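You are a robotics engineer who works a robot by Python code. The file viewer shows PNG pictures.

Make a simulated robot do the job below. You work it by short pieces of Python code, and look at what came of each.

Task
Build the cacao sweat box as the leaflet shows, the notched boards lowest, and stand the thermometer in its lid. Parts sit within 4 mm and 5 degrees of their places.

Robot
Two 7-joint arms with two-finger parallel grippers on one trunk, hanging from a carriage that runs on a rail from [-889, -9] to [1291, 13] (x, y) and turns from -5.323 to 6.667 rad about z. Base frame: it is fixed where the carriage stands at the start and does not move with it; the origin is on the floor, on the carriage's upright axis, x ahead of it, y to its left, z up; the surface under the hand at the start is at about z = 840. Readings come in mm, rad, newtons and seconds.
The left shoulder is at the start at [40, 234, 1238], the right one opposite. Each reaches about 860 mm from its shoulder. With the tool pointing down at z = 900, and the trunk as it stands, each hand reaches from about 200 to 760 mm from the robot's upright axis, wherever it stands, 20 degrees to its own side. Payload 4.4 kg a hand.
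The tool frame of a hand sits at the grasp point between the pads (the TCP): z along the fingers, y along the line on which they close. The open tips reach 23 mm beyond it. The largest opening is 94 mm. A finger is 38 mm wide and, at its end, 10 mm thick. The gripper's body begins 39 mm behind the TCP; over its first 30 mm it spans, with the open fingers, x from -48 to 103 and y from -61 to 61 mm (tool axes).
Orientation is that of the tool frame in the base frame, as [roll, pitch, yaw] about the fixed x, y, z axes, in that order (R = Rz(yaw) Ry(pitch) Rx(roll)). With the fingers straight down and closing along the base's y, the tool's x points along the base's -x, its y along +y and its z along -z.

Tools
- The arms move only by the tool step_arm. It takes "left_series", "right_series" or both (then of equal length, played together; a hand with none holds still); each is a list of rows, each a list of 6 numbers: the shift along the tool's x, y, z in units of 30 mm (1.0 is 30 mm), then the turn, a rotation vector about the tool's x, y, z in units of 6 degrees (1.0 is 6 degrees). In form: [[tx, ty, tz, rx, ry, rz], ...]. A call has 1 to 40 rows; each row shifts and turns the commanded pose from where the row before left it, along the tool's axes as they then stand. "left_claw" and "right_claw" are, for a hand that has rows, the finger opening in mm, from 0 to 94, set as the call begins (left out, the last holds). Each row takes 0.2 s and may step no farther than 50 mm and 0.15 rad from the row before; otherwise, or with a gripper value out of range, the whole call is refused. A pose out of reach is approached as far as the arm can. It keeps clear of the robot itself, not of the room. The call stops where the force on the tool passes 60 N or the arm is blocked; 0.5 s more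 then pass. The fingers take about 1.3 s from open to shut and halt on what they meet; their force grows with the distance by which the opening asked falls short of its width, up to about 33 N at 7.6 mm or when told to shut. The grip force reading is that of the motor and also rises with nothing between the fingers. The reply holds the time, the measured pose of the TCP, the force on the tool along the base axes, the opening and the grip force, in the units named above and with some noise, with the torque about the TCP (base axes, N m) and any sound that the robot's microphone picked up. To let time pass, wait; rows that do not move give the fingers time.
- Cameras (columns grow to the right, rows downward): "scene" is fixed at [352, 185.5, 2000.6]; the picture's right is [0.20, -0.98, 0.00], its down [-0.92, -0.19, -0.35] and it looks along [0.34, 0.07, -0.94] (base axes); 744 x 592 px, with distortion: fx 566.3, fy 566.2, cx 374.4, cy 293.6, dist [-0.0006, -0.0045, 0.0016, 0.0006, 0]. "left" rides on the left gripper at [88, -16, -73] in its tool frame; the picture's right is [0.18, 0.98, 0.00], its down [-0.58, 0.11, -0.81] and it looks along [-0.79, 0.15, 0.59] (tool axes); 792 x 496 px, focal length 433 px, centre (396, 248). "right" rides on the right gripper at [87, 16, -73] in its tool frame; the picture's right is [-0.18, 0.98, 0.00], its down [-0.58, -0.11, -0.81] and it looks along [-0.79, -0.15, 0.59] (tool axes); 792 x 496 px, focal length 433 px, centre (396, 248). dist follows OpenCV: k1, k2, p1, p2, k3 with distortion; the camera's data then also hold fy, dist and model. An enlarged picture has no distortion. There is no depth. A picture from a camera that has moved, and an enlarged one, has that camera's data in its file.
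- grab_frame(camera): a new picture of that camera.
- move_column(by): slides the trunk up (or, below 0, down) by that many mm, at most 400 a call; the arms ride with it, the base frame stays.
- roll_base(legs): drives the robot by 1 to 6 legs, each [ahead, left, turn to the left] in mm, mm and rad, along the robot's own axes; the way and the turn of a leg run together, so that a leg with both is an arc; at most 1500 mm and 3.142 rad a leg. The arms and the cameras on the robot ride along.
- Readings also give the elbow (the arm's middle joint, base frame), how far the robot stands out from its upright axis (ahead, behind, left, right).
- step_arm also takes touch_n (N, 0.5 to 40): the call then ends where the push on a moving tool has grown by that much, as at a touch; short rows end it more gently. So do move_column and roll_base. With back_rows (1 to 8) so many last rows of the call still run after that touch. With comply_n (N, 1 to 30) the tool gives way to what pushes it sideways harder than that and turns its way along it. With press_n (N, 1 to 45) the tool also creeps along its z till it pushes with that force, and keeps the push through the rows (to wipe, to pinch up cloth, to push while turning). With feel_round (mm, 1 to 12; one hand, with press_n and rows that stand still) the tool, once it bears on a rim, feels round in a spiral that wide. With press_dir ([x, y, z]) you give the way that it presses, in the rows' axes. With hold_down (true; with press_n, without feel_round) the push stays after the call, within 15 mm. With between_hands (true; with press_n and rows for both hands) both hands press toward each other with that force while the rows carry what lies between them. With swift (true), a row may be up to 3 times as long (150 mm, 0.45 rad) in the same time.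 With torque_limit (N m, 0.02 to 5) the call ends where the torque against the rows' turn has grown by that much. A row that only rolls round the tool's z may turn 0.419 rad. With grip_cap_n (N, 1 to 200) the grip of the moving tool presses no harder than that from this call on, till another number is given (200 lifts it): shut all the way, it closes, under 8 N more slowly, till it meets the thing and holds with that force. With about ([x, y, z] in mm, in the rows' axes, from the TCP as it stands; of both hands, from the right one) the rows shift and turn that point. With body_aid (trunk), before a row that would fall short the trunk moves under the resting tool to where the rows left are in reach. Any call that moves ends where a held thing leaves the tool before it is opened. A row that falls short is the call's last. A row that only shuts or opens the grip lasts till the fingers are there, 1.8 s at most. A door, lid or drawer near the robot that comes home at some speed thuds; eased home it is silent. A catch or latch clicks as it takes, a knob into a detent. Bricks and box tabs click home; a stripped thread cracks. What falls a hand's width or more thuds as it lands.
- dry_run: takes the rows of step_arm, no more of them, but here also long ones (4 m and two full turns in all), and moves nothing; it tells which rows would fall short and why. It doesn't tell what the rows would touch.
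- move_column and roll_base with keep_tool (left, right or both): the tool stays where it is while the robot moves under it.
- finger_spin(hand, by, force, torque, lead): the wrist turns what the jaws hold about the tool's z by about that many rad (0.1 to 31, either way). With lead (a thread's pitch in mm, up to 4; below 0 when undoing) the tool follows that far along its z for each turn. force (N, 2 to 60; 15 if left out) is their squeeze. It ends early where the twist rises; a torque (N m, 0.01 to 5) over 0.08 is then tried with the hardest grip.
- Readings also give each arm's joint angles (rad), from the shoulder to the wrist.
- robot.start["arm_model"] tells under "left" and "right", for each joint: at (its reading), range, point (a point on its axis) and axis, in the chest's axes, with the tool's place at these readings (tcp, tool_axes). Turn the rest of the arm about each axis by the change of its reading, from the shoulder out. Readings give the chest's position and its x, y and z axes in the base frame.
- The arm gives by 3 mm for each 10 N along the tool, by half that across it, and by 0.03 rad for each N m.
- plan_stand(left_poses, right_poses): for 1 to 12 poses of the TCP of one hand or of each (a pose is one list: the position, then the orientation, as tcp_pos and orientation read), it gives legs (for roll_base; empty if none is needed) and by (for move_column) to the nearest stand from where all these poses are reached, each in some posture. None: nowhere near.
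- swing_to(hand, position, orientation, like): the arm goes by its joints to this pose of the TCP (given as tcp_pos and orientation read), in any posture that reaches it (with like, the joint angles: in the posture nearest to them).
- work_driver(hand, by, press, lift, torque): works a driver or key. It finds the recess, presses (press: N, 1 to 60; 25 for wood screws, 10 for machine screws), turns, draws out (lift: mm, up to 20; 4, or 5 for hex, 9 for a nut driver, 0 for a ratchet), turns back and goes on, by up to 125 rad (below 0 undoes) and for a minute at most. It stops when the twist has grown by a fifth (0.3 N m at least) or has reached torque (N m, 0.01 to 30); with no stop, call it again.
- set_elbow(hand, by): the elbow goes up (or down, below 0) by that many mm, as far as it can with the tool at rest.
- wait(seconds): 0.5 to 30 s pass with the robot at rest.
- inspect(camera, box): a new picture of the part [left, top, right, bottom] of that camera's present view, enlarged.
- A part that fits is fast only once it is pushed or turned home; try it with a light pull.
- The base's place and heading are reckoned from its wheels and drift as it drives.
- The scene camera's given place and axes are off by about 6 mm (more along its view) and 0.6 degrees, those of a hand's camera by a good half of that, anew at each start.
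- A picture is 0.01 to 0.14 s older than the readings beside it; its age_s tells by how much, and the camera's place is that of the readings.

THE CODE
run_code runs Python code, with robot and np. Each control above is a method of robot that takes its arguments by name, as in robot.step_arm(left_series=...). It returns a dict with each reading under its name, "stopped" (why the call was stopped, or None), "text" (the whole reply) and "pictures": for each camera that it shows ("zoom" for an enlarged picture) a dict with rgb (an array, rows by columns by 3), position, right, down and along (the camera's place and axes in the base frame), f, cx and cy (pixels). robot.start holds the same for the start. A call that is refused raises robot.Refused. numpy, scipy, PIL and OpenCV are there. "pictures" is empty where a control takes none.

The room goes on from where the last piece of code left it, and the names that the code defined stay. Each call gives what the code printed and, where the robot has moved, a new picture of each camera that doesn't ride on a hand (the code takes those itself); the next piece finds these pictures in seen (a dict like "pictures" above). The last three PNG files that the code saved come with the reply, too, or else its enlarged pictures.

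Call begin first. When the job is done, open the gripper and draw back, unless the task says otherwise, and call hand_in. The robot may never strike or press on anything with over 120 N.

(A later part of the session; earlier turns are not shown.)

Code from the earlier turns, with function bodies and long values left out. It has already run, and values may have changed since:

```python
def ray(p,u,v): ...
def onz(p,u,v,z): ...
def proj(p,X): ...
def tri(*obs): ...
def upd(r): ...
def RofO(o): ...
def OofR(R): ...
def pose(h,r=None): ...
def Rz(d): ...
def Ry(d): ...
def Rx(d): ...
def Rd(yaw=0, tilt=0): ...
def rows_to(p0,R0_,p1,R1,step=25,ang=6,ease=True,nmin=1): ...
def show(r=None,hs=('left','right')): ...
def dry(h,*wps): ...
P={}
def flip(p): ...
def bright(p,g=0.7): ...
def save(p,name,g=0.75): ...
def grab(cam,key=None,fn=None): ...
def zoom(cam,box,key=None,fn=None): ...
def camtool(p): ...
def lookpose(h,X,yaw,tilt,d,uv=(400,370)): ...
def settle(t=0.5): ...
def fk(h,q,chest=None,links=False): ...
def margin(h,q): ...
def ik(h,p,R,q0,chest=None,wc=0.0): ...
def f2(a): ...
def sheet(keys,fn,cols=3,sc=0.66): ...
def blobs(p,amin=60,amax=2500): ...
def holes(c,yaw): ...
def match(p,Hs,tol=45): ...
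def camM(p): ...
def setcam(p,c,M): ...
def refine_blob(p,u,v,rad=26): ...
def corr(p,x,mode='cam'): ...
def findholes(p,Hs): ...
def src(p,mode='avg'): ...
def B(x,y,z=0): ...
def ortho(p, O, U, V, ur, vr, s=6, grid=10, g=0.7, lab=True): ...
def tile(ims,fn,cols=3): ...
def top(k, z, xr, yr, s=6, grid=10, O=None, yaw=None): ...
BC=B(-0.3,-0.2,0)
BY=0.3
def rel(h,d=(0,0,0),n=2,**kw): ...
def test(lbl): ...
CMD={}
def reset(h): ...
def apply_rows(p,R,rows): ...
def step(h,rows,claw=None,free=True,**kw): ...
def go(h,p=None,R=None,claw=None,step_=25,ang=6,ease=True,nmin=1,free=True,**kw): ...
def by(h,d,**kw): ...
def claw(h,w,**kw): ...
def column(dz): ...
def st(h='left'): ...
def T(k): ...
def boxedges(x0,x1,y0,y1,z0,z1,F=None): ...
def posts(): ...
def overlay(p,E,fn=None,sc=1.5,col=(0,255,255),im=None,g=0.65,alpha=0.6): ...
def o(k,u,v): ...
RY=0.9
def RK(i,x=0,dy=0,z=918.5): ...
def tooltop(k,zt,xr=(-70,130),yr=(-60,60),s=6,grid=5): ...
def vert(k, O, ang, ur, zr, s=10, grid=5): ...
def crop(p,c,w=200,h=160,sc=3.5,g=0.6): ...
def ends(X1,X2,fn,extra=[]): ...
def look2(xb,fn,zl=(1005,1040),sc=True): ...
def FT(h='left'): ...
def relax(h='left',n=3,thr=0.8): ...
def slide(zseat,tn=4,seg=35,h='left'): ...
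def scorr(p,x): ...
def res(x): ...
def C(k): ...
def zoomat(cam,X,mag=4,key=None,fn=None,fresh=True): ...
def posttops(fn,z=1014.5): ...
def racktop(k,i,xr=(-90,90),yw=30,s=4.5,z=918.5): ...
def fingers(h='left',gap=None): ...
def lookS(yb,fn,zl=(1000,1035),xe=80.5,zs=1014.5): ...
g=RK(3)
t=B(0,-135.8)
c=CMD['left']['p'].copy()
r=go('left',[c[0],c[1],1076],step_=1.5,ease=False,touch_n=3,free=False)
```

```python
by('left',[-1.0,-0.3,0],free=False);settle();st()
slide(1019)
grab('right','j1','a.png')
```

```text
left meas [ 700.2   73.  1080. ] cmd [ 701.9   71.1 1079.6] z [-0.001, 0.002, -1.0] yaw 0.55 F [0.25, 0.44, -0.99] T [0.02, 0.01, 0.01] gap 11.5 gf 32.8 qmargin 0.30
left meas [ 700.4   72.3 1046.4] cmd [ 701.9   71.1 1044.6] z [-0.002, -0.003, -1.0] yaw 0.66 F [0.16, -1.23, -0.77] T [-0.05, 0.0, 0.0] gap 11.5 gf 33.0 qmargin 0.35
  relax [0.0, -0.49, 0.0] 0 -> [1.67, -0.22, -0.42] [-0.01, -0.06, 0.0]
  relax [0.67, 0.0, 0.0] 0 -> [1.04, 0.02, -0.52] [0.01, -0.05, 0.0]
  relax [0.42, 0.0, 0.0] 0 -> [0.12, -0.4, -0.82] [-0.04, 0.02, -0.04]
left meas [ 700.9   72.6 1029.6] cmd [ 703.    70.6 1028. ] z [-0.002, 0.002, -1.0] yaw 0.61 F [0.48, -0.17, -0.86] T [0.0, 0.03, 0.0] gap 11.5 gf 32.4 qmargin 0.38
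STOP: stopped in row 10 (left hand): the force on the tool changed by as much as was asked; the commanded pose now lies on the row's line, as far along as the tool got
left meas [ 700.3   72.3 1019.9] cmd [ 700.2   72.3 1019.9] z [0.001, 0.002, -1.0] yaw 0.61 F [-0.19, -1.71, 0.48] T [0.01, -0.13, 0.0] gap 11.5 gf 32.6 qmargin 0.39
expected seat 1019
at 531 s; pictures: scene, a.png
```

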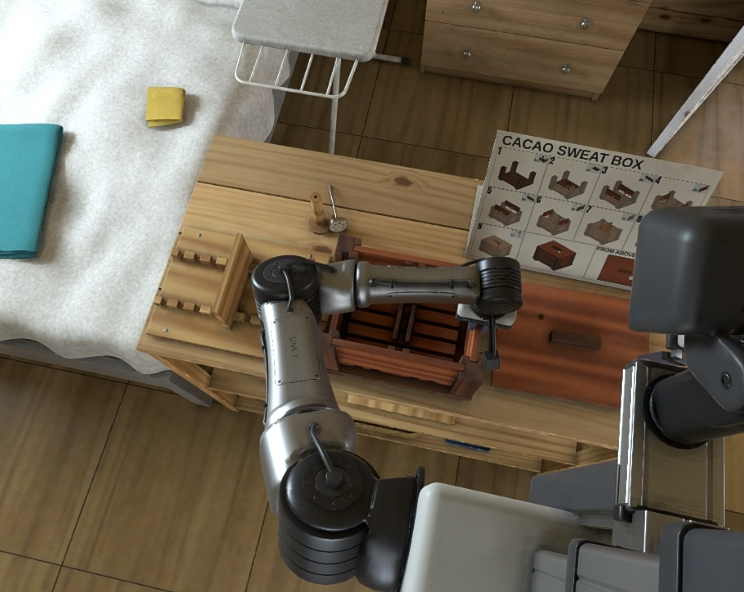

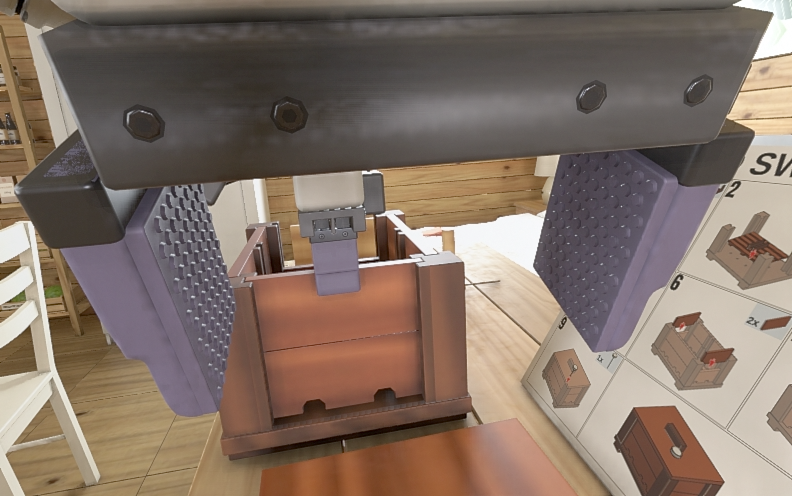

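```python
relax()
claw('left',22);st()
c=CMD['left']['p'].copy()
go('left',[c[0],c[1],1045],step_=6);go('left',[c[0],c[1],1090])
g=RK(9)
go('left',[g[0],g[1],1090],Rd(RY),claw=22)
go('right',[715,-40,1140],Rd(90,-22))
go('left',[g[0],g[1],958],Rd(RY),step_=10,touch_n=5);settle();st();print(g)
zoom('left',[264,200,560,496],'b9az')
tile([tooltop('b9az',CMD['left']['p'][2]-918.5,(-45,95),(-40,40),6)],'b.png',1)
```

```text
relax [0.0, -0.68, 0.0] 0 -> [0.03, -0.43, 0.47] [-0.04, -0.08, -0.02]
left meas [ 700.3   72.3 1019.9] cmd [ 700.2   71.6 1019.9] z [0.001, 0.002, -1.0] yaw 0.61 F [-0.25, 0.09, 0.01] T [-0.01, 0.0, 0.0] gap 22.5 gf 0.0 qmargin 0.39
left meas [709.  423.6 956.8] cmd [711.4 424.  957.6] z [-0.001, -0.001, -1.0] yaw 1.07 F [0.36, 0.0, -0.34] T [-0.03, -0.04, -0.01] gap 22.5 gf 0.1 qmargin 0.76
[712.3 424.2 918.5]
at 549 s; pictures: scene, b.png
```

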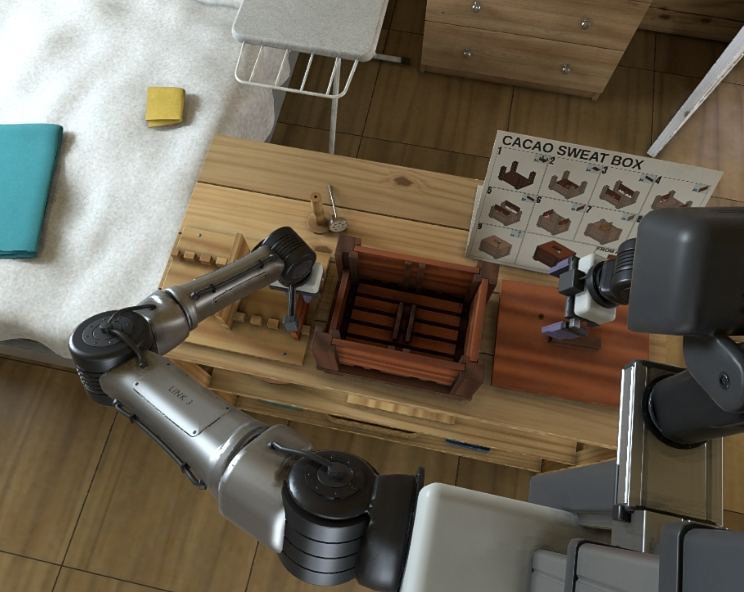

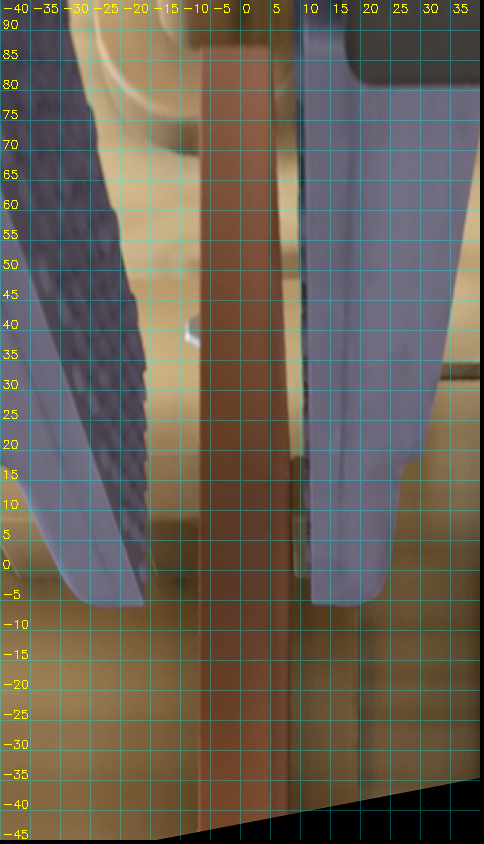

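```python
by('left',[2.8,1.2,0],free=False)
c=CMD['left']['p'].copy();r=go('left',[c[0],c[1],924],step_=4,ease=False,touch_n=3);settle();st()
assert not r['stopped']
claw('left',0);settle(1);st()
c=CMD['left']['p'].copy()
go('left',[c[0],c[1],950],step_=5);settle();st()
go('left',[c[0],c[1],1125],step_=20)
t=B(0,134.2)
go('left',[t[0],t[1],1125],Rd(BY+0.1),step_=22)
go('left',[t[0],t[1],1094],step_=8);settle();st();st('right')
grab('right','j0','a.png')
lookS(133.8,'b.png')
```

```text
left meas [713.3 424.3 923.4] cmd [714.  425.  923.8] z [-0.001, -0.001, -1.0] yaw 1.07 F [0.13, -0.54, -0.17] T [-0.01, -0.01, 0.01] gap 22.5 gf 0.1 qmargin 0.84
left meas [713.3 424.2 923.5] cmd [714.  425.  923.8] z [-0.001, -0.001, -1.0] yaw 0.95 F [0.16, -0.46, 0.22] T [-0.01, 0.0, -0.04] gap 11.5 gf 32.4 qmargin 0.84
left meas [715.4 425.7 949.8] cmd [714.2 425.1 949.9] z [-0.001, -0.001, -1.0] yaw 1.07 F [-0.18, -0.04, -0.3] T [-0.02, 0.0, 0.02] gap 11.5 gf 33.4 qmargin 0.79
left meas [ 698.2  341.2 1093.7] cmd [ 698.   341.2 1093.9] z [0.001, 0.003, -1.0] yaw 0.55 F [0.27, 0.05, -0.72] T [-0.01, 0.03, -0.01] gap 11.5 gf 32.4 qmargin 0.41
right meas [ 715.4  -41.2 1140.7] cmd [ 715.3  -40.1 1140.5] z [0.001, 0.376, -0.926] yaw 90.01 F [0.18, -0.03, -0.21] T [-0.02, 0.0, 0.01] gap 94.0 gf 0.0 qmargin 0.45
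at 565 s; pictures: scene, a.png, b.png
```

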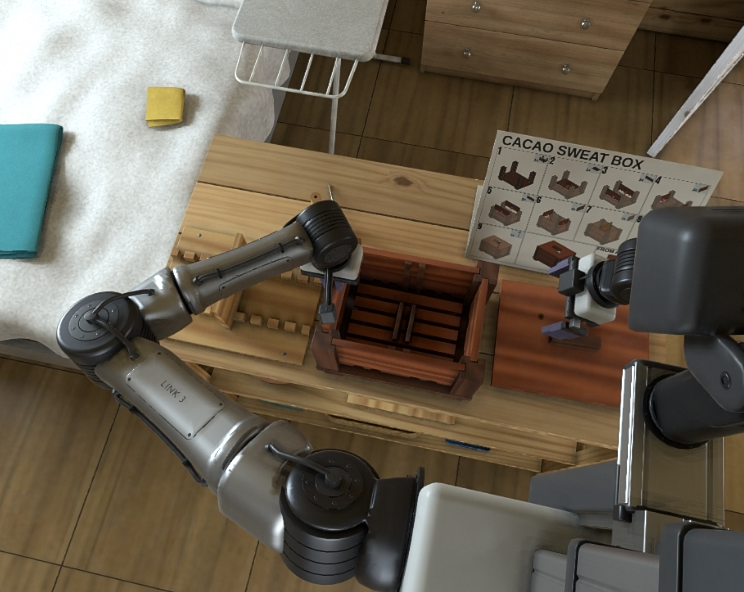

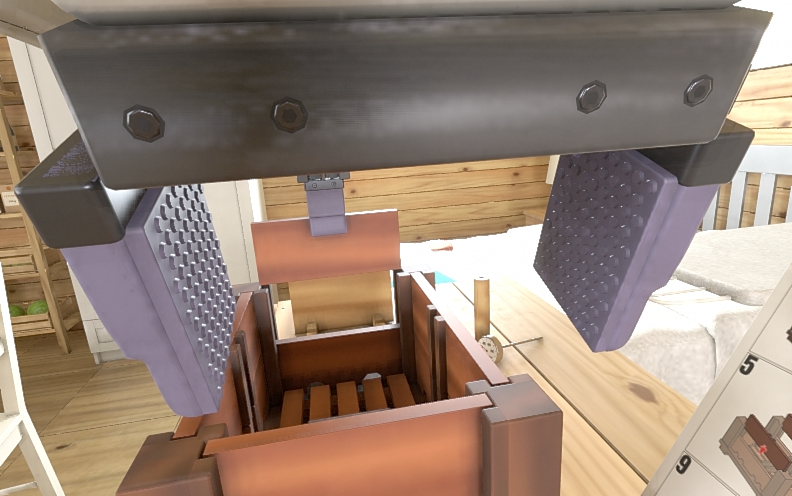

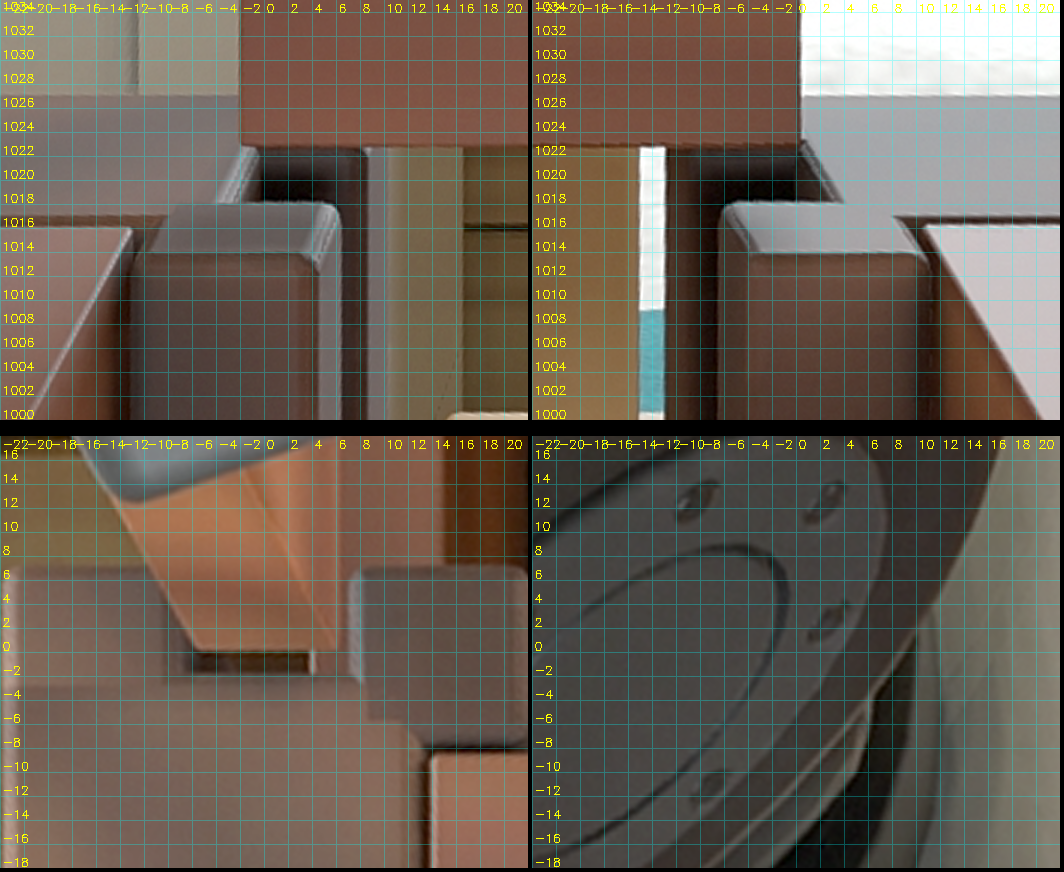

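```python
by('left',[0.7,1.0,0],free=False)
c=CMD['left']['p'].copy()
r=go('left',[c[0],c[1],1076],step_=1.5,ease=False,touch_n=3.5,free=False);settle();st()
if CMD['left']['p'][2]<1084: slide(1019.5)
grab('right','j1','a.png')
```

```text
left meas [ 699.1  341.9 1075. ] cmd [ 698.7  342.2 1076. ] z [0.001, 0.003, -1.0] yaw 0.55 F [-0.04, -0.02, -1.01] T [0.0, 0.02, 0.01] gap 11.5 gf 32.7 qmargin 0.43
left meas [ 699.2  342.9 1041.3] cmd [ 698.7  342.2 1041. ] z [0.003, 0.001, -1.0] yaw 0.61 F [0.13, -0.26, -1.01] T [-0.03, -0.02, 0.03] gap 11.5 gf 32.9 qmargin 0.48
left meas [ 699.1  341.9 1028.2] cmd [ 698.7  342.2 1028.5] z [0.001, 0.003, -1.0] yaw 0.55 F [0.0, 0.18, -0.81] T [0.01, -0.02, -0.03] gap 11.5 gf 32.9 qmargin 0.50
STOP: stopped in row 7 (left hand): the force on the tool changed by as much as was asked; the commanded pose now lies on the row's line, as far along as the tool got
left meas [ 699.3  343.7 1019.3] cmd [ 699.3  343.7 1019.3] z [0.001, 0.003, -1.0] yaw 0.55 F [0.28, -0.73, 0.18] T [0.0, 0.04, 0.04] gap 11.5 gf 32.9 qmargin 0.51
expected seat 1019.5
at 575 s; pictures: scene, a.png
```

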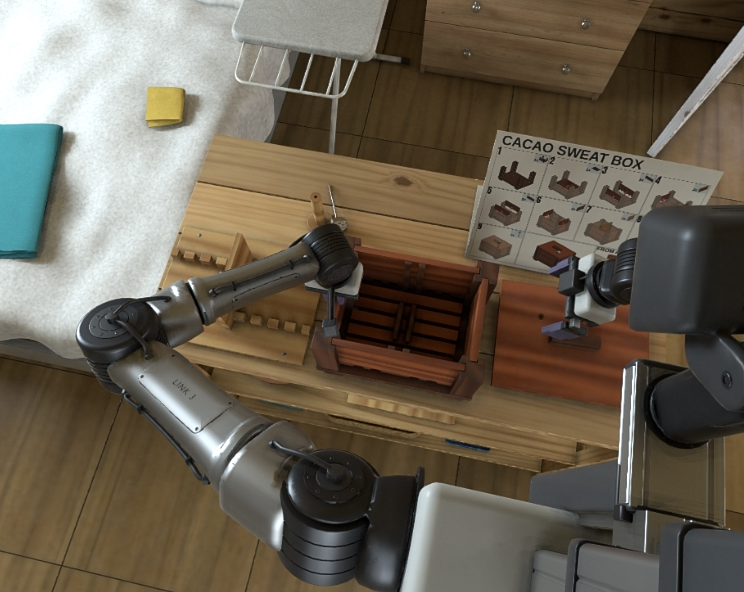

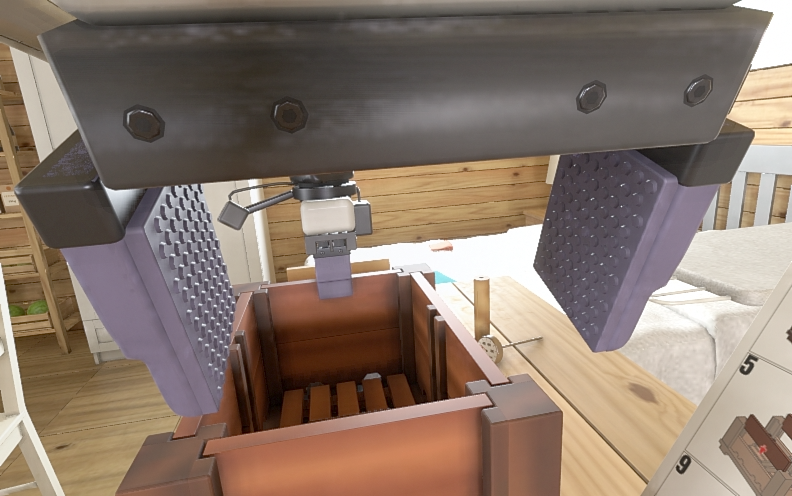

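```python
relax()
claw('left',22);st()
c=CMD['left']['p'].copy()
go('left',[c[0],c[1],1045],step_=6);go('left',[c[0],c[1],1090])
g=RK(5)
go('left',[g[0],g[1],1090],Rd(RY),claw=24)
go('left',[g[0],g[1],1005],Rd(RY),step_=15);settle();st();print(g)
zoom('left',[264,170,560,496],'b5az')
tile([tooltop('b5az',CMD['left']['p'][2]-967,(-45,100),(-40,40),6)],'b.png',1)
zoomat('scene',B(0,0,90),3.2,'box6','c.png')
grab('scene');ims=[]
for sx in(-1,1):
    zoomat('scene',B(sx*85,0,140),6,'tmp',fresh=False);ims.append(top('tmp',1015,(-22,22),(-30,30),10,2,B(sx*85,0)))
ims.append(top('tmp',915.5,(-50,50),(-30,30),4.4,5,B(0,0)))
tile(ims,'a.png',3)
```

```text
left meas [ 699.2  343.7 1019.3] cmd [ 699.3  343.7 1019.3] z [0.001, 0.003, -1.0] yaw 0.55 F [0.11, 0.02, -0.03] T [0.0, -0.01, 0.0] gap 22.5 gf 0.2 qmargin 0.51
left meas [ 710.1  570.9 1002.9] cmd [ 710.   571.9 1004.4] z [0.001, 0.003, -1.0] yaw 0.55 F [-0.04, 0.19, 0.27] T [-0.04, -0.02, 0.03] gap 24.3 gf 0.0 qmargin 0.87
[710.  572.2 918.5]
at 585 s; pictures: scene, b.png, c.png, a.png
```

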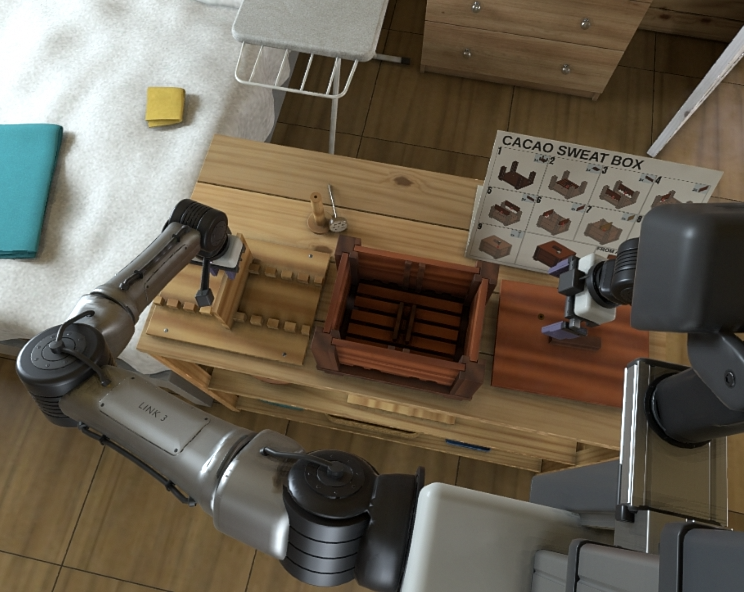

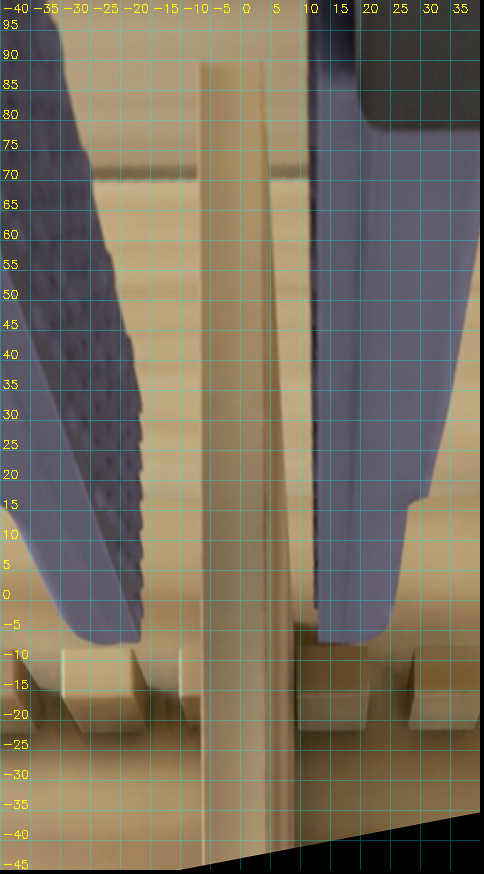

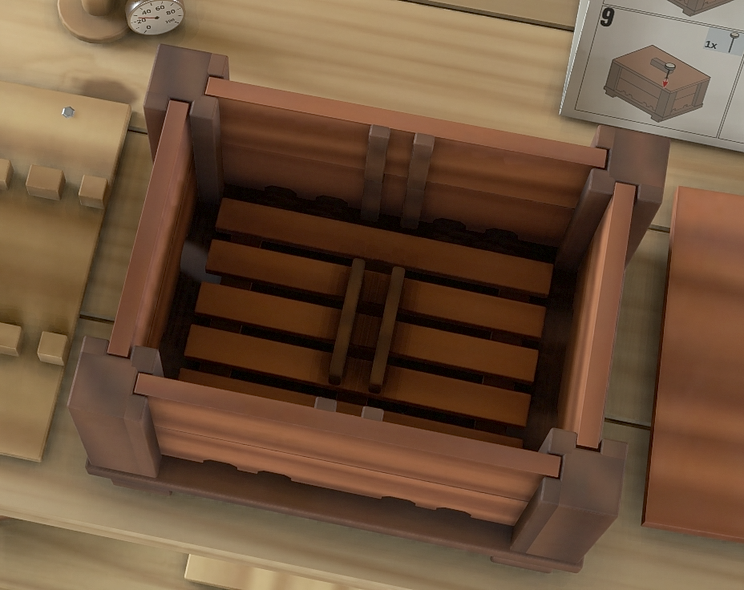

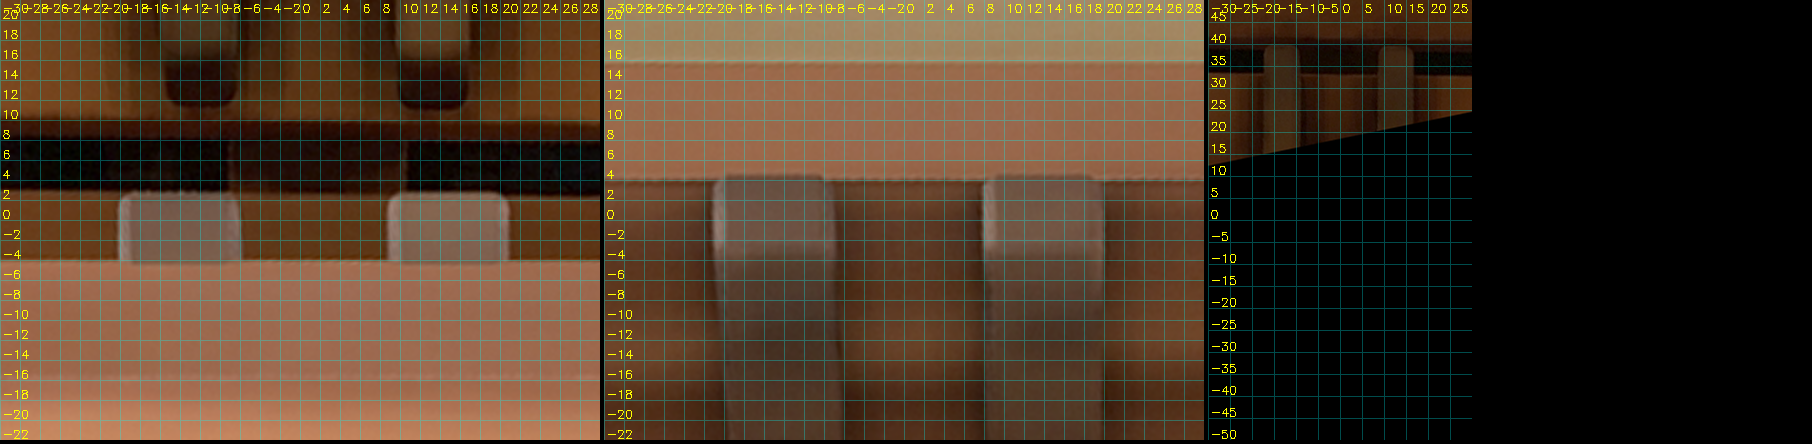

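```python
by('left',[0.5,1.6,0],free=False)
c=CMD['left']['p'].copy();r=go('left',[c[0],c[1],971],step_=4,ease=False,touch_n=3);settle();st()
assert not r['stopped']
claw('left',0);settle(1);st()
c=CMD['left']['p'].copy()
go('left',[c[0],c[1],1000],step_=5);settle();st()
go('right',[715,-150,1150],Rd(90,-20))
go('left',[c[0],c[1],1170],step_=20)
t=B(0,-0.6)
go('left',[t[0],t[1],1170],Rd(0.6),step_=22)
go('left',[t[0],t[1],1143],step_=8);settle();st();st('right')
grab('right','j0','a.png')
lookS(-1.0,'b.png',xe=87)
```

```text
left meas [710.7 573.3 969.5] cmd [710.5 573.5 970.6] z [0.001, 0.003, -1.0] yaw 0.55 F [0.13, -0.38, -0.29] T [0.0, -0.01, 0.0] gap 24.3 gf 0.0 qmargin 0.93
left meas [710.7 573.4 969.6] cmd [710.5 573.5 970.6] z [0.001, 0.002, -1.0] yaw 1.18 F [-0.17, -0.12, 0.26] T [0.01, -0.04, 0.02] gap 10.7 gf 33.3 qmargin 0.93
left meas [710.8 572.9 999.8] cmd [ 710.6  573.4 1000. ] z [-0.0, 0.002, -1.0] yaw 1.07 F [-0.3, -0.42, -1.35] T [0.02, 0.01, -0.02] gap 10.7 gf 33.3 qmargin 0.87
left meas [ 698.9  206.8 1141.6] cmd [ 698.7  206.5 1142.7] z [-0.008, -0.009, -1.0] yaw 0.61 F [-0.47, 0.08, -1.01] T [0.01, 0.02, -0.01] gap 10.7 gf 32.7 qmargin 0.29
right meas [ 714.9 -147.2 1148.9] cmd [ 714.9 -149.1 1149.7] z [0.002, 0.344, -0.939] yaw 90.11 F [-0.17, 0.12, -0.06] T [-0.01, -0.01, -0.01] gap 94.0 gf 0.0 qmargin 0.38
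at 605 s; pictures: scene, a.png, b.png
```

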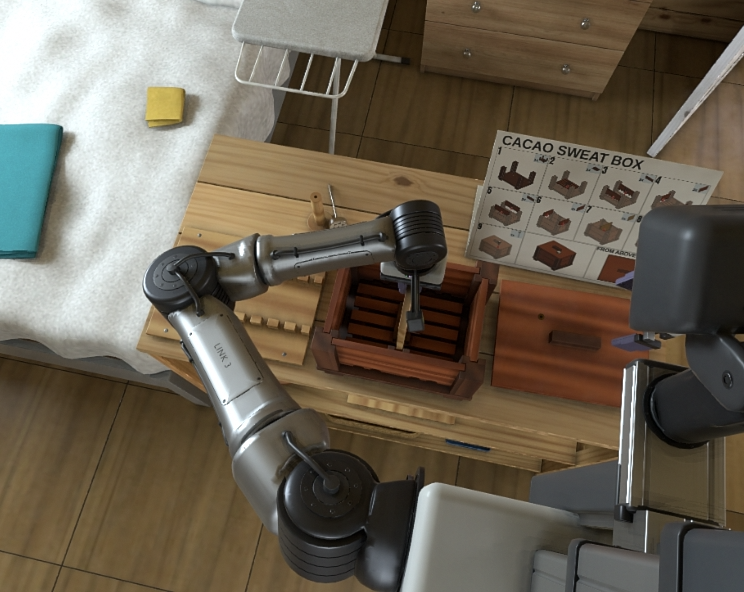

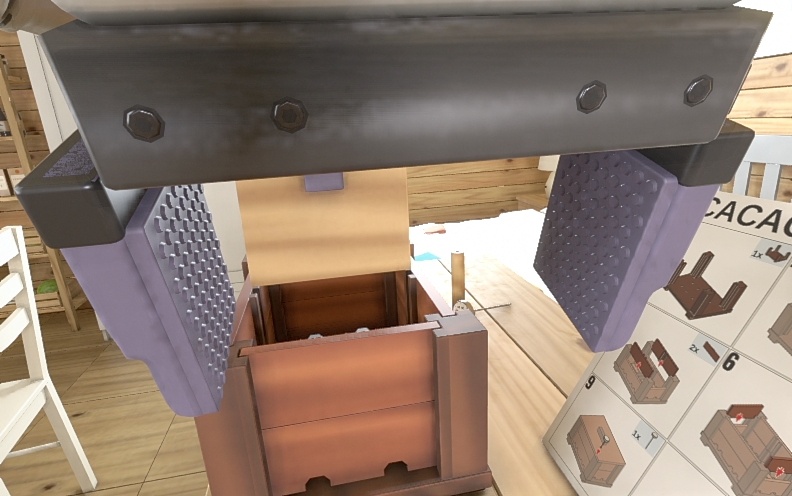

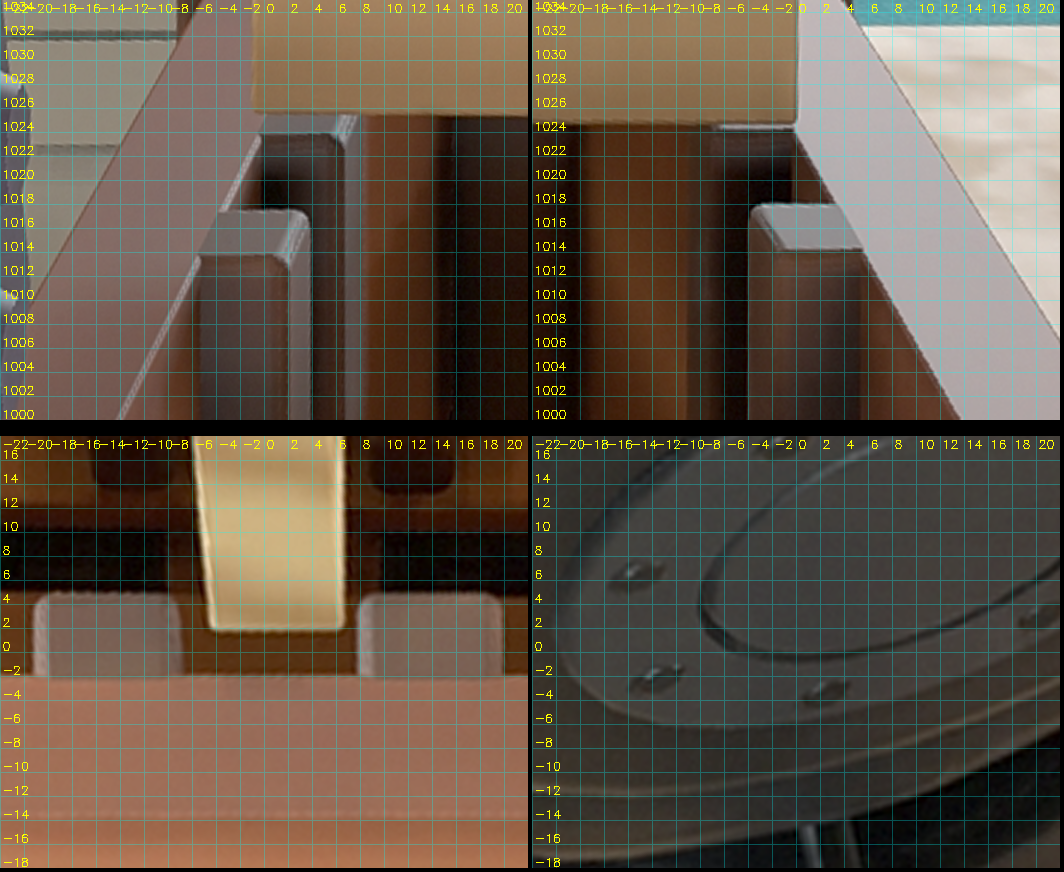

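```python
by('left',[0.3,0.6,0],free=False)
c=CMD['left']['p'].copy()
r=go('left',[c[0],c[1],1124],step_=1.5,ease=False,touch_n=3.5,free=False);settle();st()
if CMD['left']['p'][2]<1130: slide(1013.3,seg=28)
grab('right','j1','a.png')
```

```text
left meas [ 700.4  206.7 1125.5] cmd [ 699.   207.1 1124. ] z [-0.008, -0.009, -1.0] yaw 0.61 F [0.05, -0.24, -1.25] T [-0.03, 0.0, 0.0] gap 10.7 gf 32.7 qmargin 0.31
left meas [ 700.   206.7 1095.9] cmd [ 699.   207.1 1096. ] z [-0.007, -0.005, -1.0] yaw 0.61 F [-0.02, 0.17, -0.95] T [0.04, -0.03, 0.0] gap 10.7 gf 33.1 qmargin 0.36
left meas [ 700.6  206.4 1068.5] cmd [ 699.   207.1 1068. ] z [-0.006, -0.007, -1.0] yaw 0.61 F [-0.05, 0.1, -1.3] T [-0.02, -0.03, -0.02] gap 10.7 gf 33.6 qmargin 0.40
left meas [ 700.1  206.1 1040. ] cmd [ 699.   207.1 1040. ] z [-0.007, -0.008, -1.0] yaw 0.61 F [-0.24, 0.11, -1.46] T [-0.04, 0.04, 0.02] gap 10.7 gf 33.1 qmargin 0.44
left meas [ 697.5  205.2 1021. ] cmd [ 699.   207.1 1022.3] z [-0.008, -0.008, -1.0] yaw 0.67 F [-0.09, 0.0, -1.36] T [-0.01, 0.01, 0.01] gap 10.7 gf 32.8 qmargin 0.47
STOP: stopped in row 9 (left hand): the force on the tool changed by as much as was asked; the commanded pose now lies on the row's line, as far along as the tool got
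left meas [ 698.2  207.4 1013.8] cmd [ 698.2  207.4 1013.8] z [-0.002, -0.008, -1.0] yaw 0.61 F [0.14, -0.04, 0.0] T [0.03, -0.07, -0.02] gap 10.7 gf 33.1 qmargin 0.48
expected seat 1013.3
at 620 s; pictures: scene, a.png
```

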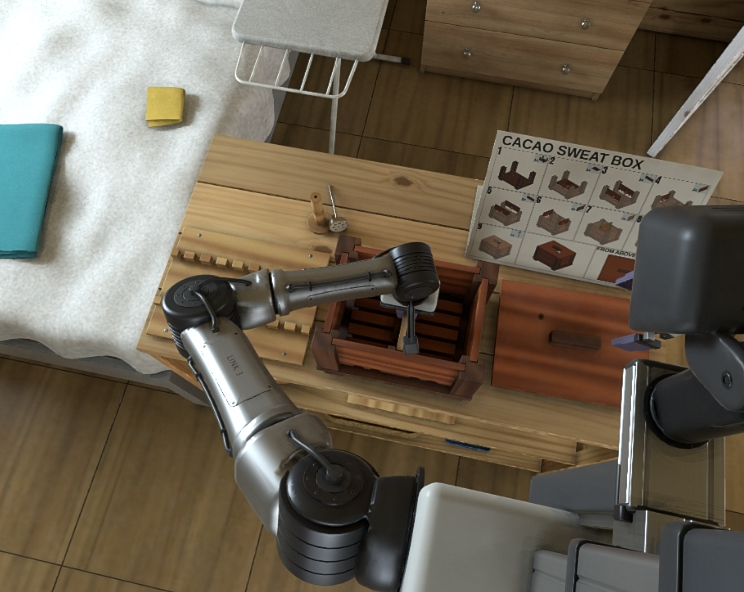

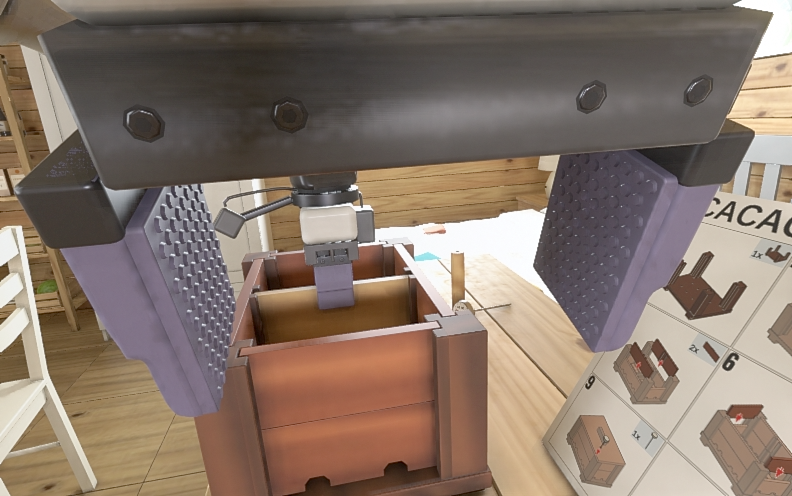

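```python
claw('left',24);st()
c=CMD['left']['p'].copy()
go('left',[c[0],c[1],1050],step_=6);go('left',[c[0],c[1],1120])
go('right',[640,-420,1180],Rd(20,0),ang=8)
p,R=lookpose('left',B(0,0,80),-70,28,360,(400,370));print(p)
go('left',p,R,claw=94,ang=8);settle();st()
grab('left','in0');zoom('left',[130,165,660,496],'in0z','a.png')
LC=np.array([745,-140,860.])
p,R=lookpose('left',LC,-85,12,440,(400,350));print(p,dry('left',(p,R)))
go('left',p,R);settle();st()
grab('left','lid0','b.png');zoom('left',[150,186,645,496],'lid0z','c.png')
```

```text
left meas [ 698.2  207.3 1013.8] cmd [ 698.2  207.4 1013.8] z [-0.002, -0.008, -1.0] yaw 0.61 F [-0.08, -0.04, 0.01] T [0.02, 0.02, 0.02] gap 24.9 gf 0.0 qmargin 0.48
[ 671.8  213.6 1203.5]
left meas [ 670.8  212.7 1201.9] cmd [ 671.4  213.1 1203.2] z [-0.163, 0.444, -0.881] yaw -69.92 F [-0.23, -0.06, -0.03] T [0.03, 0.02, -0.01] gap 94.1 gf 0.1 qmargin 0.24
[ 699.4   -9.4 1157.4] every row is in reach
left meas [ 697.9   -9.1 1158. ] cmd [ 699.    -9.3 1157.5] z [-0.015, 0.209, -0.978] yaw -84.93 F [-0.07, -0.36, 0.19] T [0.0, -0.02, 0.0] gap 94.1 gf 0.1 qmargin 0.47
at 636 s; pictures: scene, a.png, b.png, c.png
```

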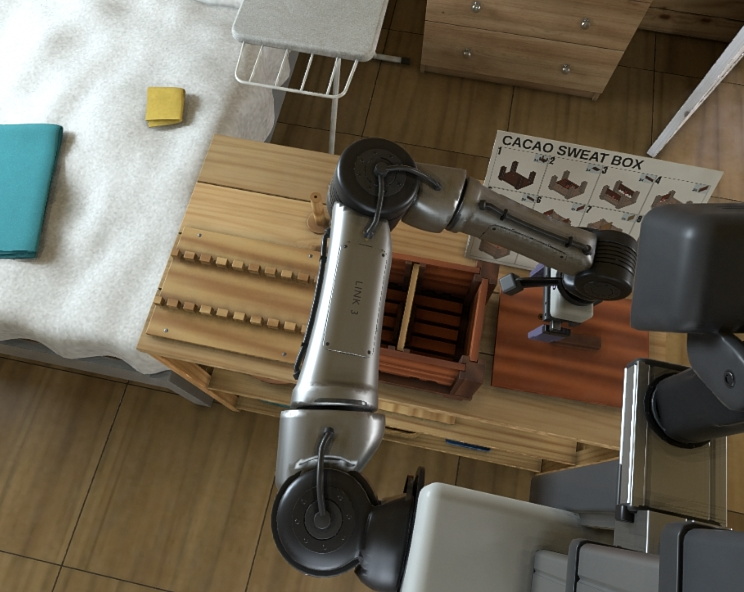

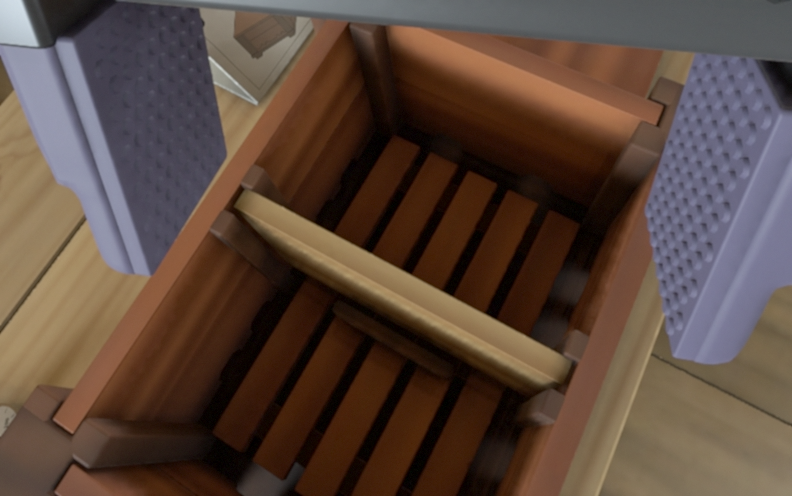

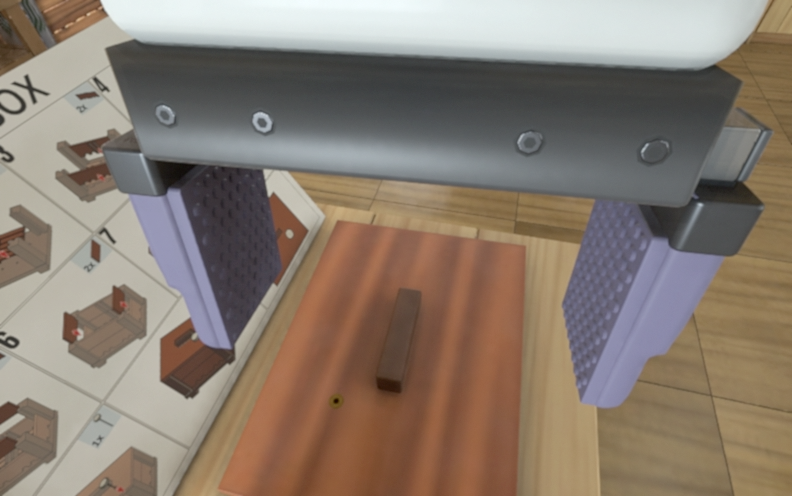

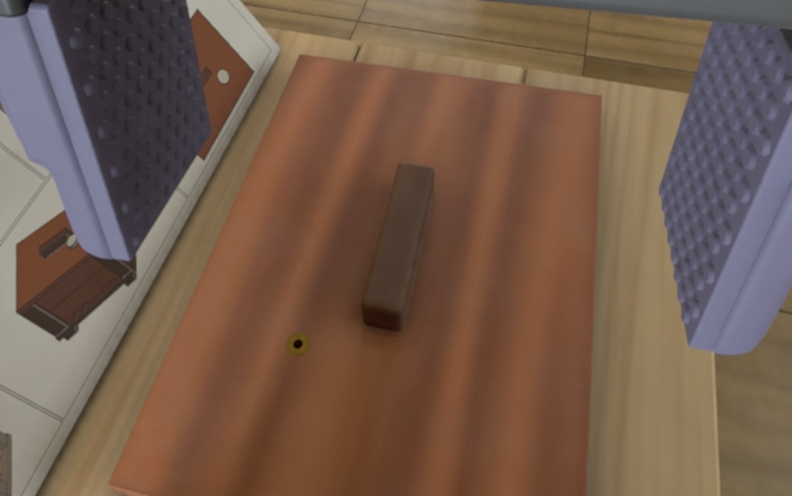

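```python
p,R=lookpose('left',LC+[0,40,0],-25,12,400,(400,350));print(p,dry('left',(p,R)))
go('left',p,R);settle();st()
grab('left','lid1');zoom('left',[150,186,645,496],'lid1z','a.png')
save(P['s_lid'],'b.png')
```

```text
[ 627.8  -78.  1122.2] every row is in reach
left meas [ 628.5  -78.5 1121.4] cmd [ 628.   -78.1 1122.1] z [-0.185, 0.093, -0.978] yaw -25.20 F [0.35, -0.29, 0.17] T [0.03, -0.01, -0.03] gap 94.1 gf 0.1 qmargin 0.44
at 639 s; pictures: scene, a.png, b.png
```

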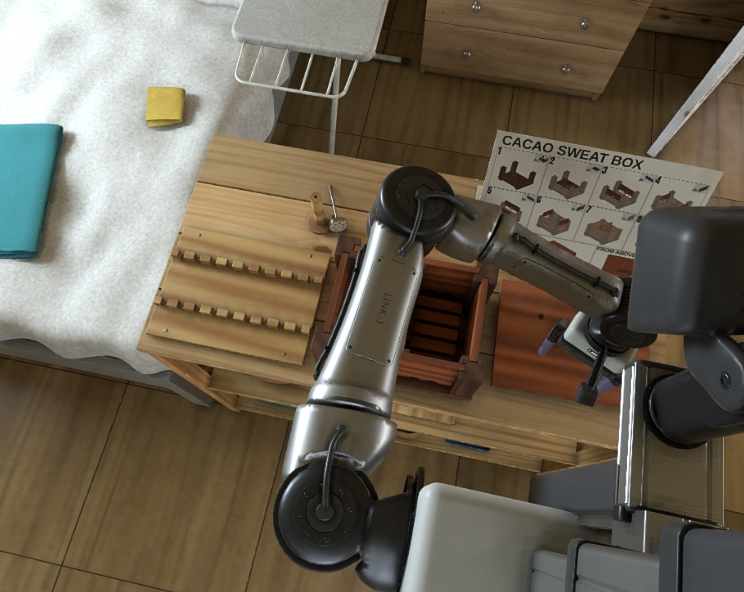

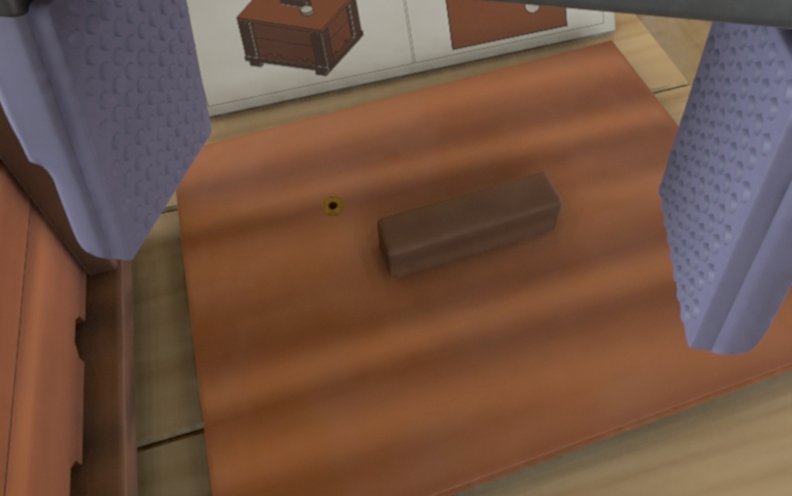

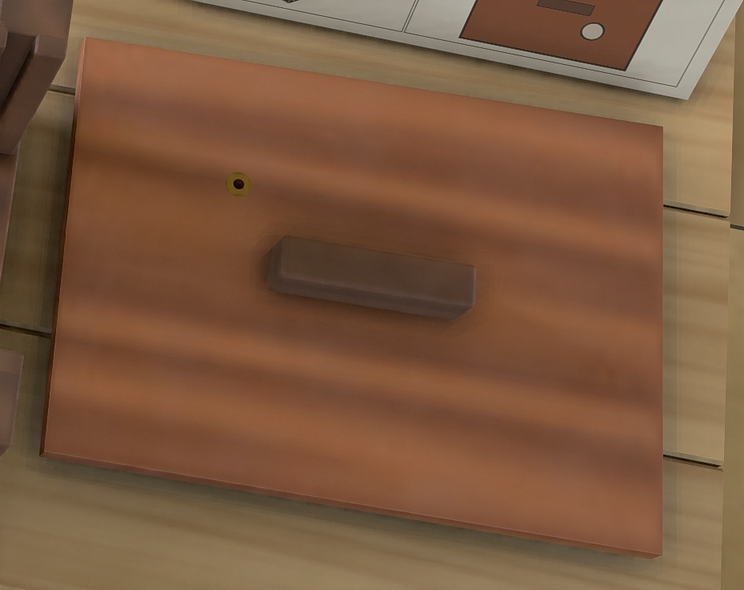

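```python
a,b,s_=C('lid0z'),C('lid1z'),C('s_lid')
Xh,e=tri((a,298,344),(b,332.5,206),(s_,238.5,184.5));print('hole',Xh,e,tri((a,298,344),(b,332.5,206)))
print('FR corner',tri((a,300,55),(b,613,42),(s_,663,127)))
print('handle far right top',tri((a,399,164),(b,544,174),(s_,476,264)))
print('handle far left top',tri((a,362,303),(b,379,220),(s_,286,237)))
cs=np.array([onz(s_,u,v,Xh[2]) for u,v in[(85,37),(663,127),(662,551),(44,452)]]);print(cs,cs.mean(0))
print(np.linalg.norm(cs-np.roll(cs,1,0),axis=1));d=cs[0]-cs[3]+cs[1]-cs[2];d2=cs[0]-cs[1]+cs[3]-cs[2]
LY=(np.degrees(np.arctan2(d[1],d[0]))+np.degrees(np.arctan2(d2[1],d2[0]))-90)/2;print(LY)
LC=cs.mean(0)
tile([top(k,Xh[2],(-125,125),(-165,165),2.3,10,LC,LY) for k in('lid0z','lid1z')]+[top(k,Xh[2]+24,(-30,30),(-65,65),5.8,5,LC,LY) for k in('lid0z','lid1z')],'a.png',2)
print(Rz(-LY)@(Xh-LC))
```

```text
hole [785.3 -70.1 865.9] [0.6, 0.5, 1.1] (array([786.1, -70.3, 865.5]), [0.1, 0.1])
FR corner (array([ 866.6, -290.4,  864.3]), [1.7, 0.7, 2.0])
handle far right top (array([ 758.1, -189.4,  888.8]), [0.4, 0.4, 0.8])
handle far left top (array([752. , -91.6, 892. ]), [0.7, 0.9, 1.5])
[[ 852.2   21.5  865.9]
 [ 863.7 -289.6  865.9]
 [ 633.7 -298.8  865.9]
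 [ 619.2   11.7  865.9]] [ 742.2 -138.8  865.9]
[233.1 311.3 230.2 310.8]
2.378953935277586
[45.9 66.8  0. ]
at 639 s; pictures: a.png
```

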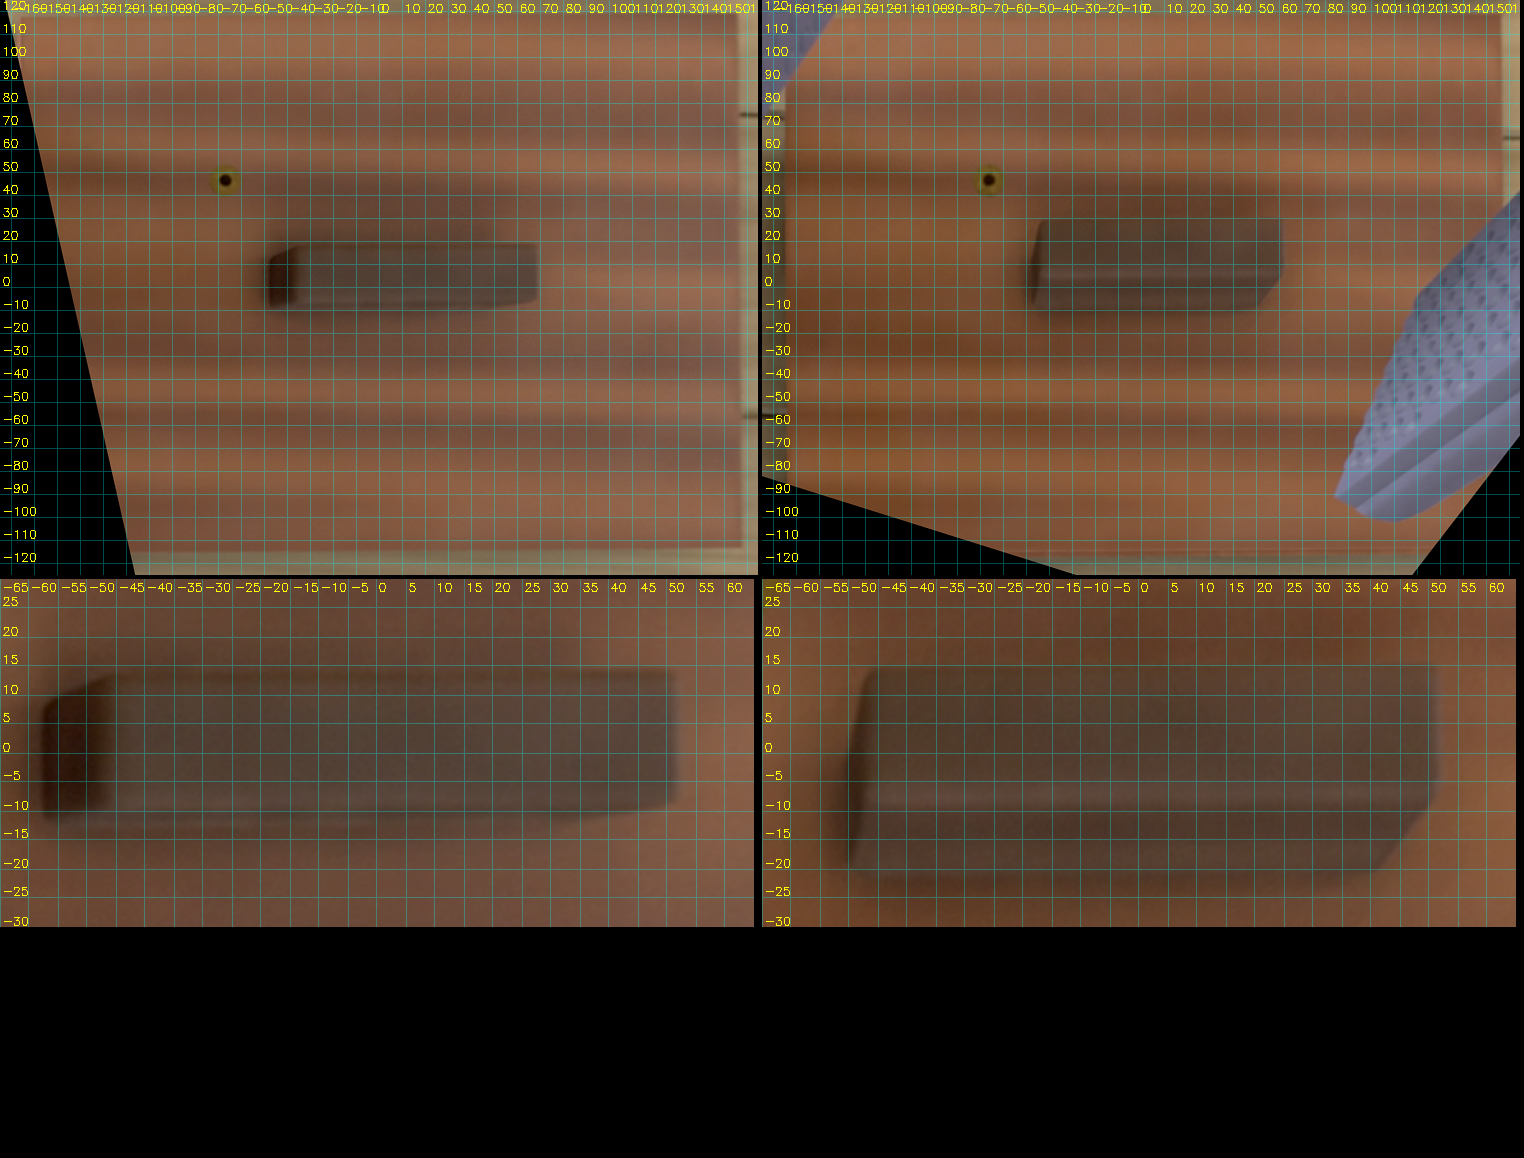

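```python
LC=np.array([744.2,-140.0,865.5]);LY=2.75
go('left',[660,200,1180],Rd(-50,0),ang=8)
go('left',[690,560,1150],Rd(-90,-20),ang=8)
print(dry('right',([LC[0],LC[1],1100],Rd(-90+LY)),([LC[0],LC[1],890],Rd(-90+LY)),([LC[0],LC[1],1120],Rd(-90+LY)),([700,0,1120],Rd(0)),([BC[0],BC[1],1120],Rd(90)),([BC[0],BC[1],1045],Rd(90))))
go('right',[LC[0],LC[1],1100],Rd(-90+LY),claw=50,ang=8);st('right')
go('right',[LC[0],LC[1],935],step_=15);settle();st('right')
grab('right','lg0','a.png')
tile([tooltop('lg0',CMD['right']['p'][2]-889.5,(-60,70),(-50,50),6)],'b.png',1)
```

```text
every row is in reach
right meas [ 744.  -137.8 1100.6] cmd [ 744.1 -139.3 1100.2] z [-0.003, 0.001, -1.0] yaw -87.24 F [0.2, -1.1, -0.2] T [-0.02, -0.04, 0.01] gap 50.3 gf 0.1 qmargin 0.21
right meas [ 744.6 -137.5  936.2] cmd [ 744.3 -139.3  935.4] z [0.001, 0.0, -1.0] yaw -87.12 F [-0.16, 0.2, 0.02] T [0.04, 0.03, 0.02] gap 50.3 gf 0.0 qmargin 0.32
at 654 s; pictures: scene, a.png, b.png
```

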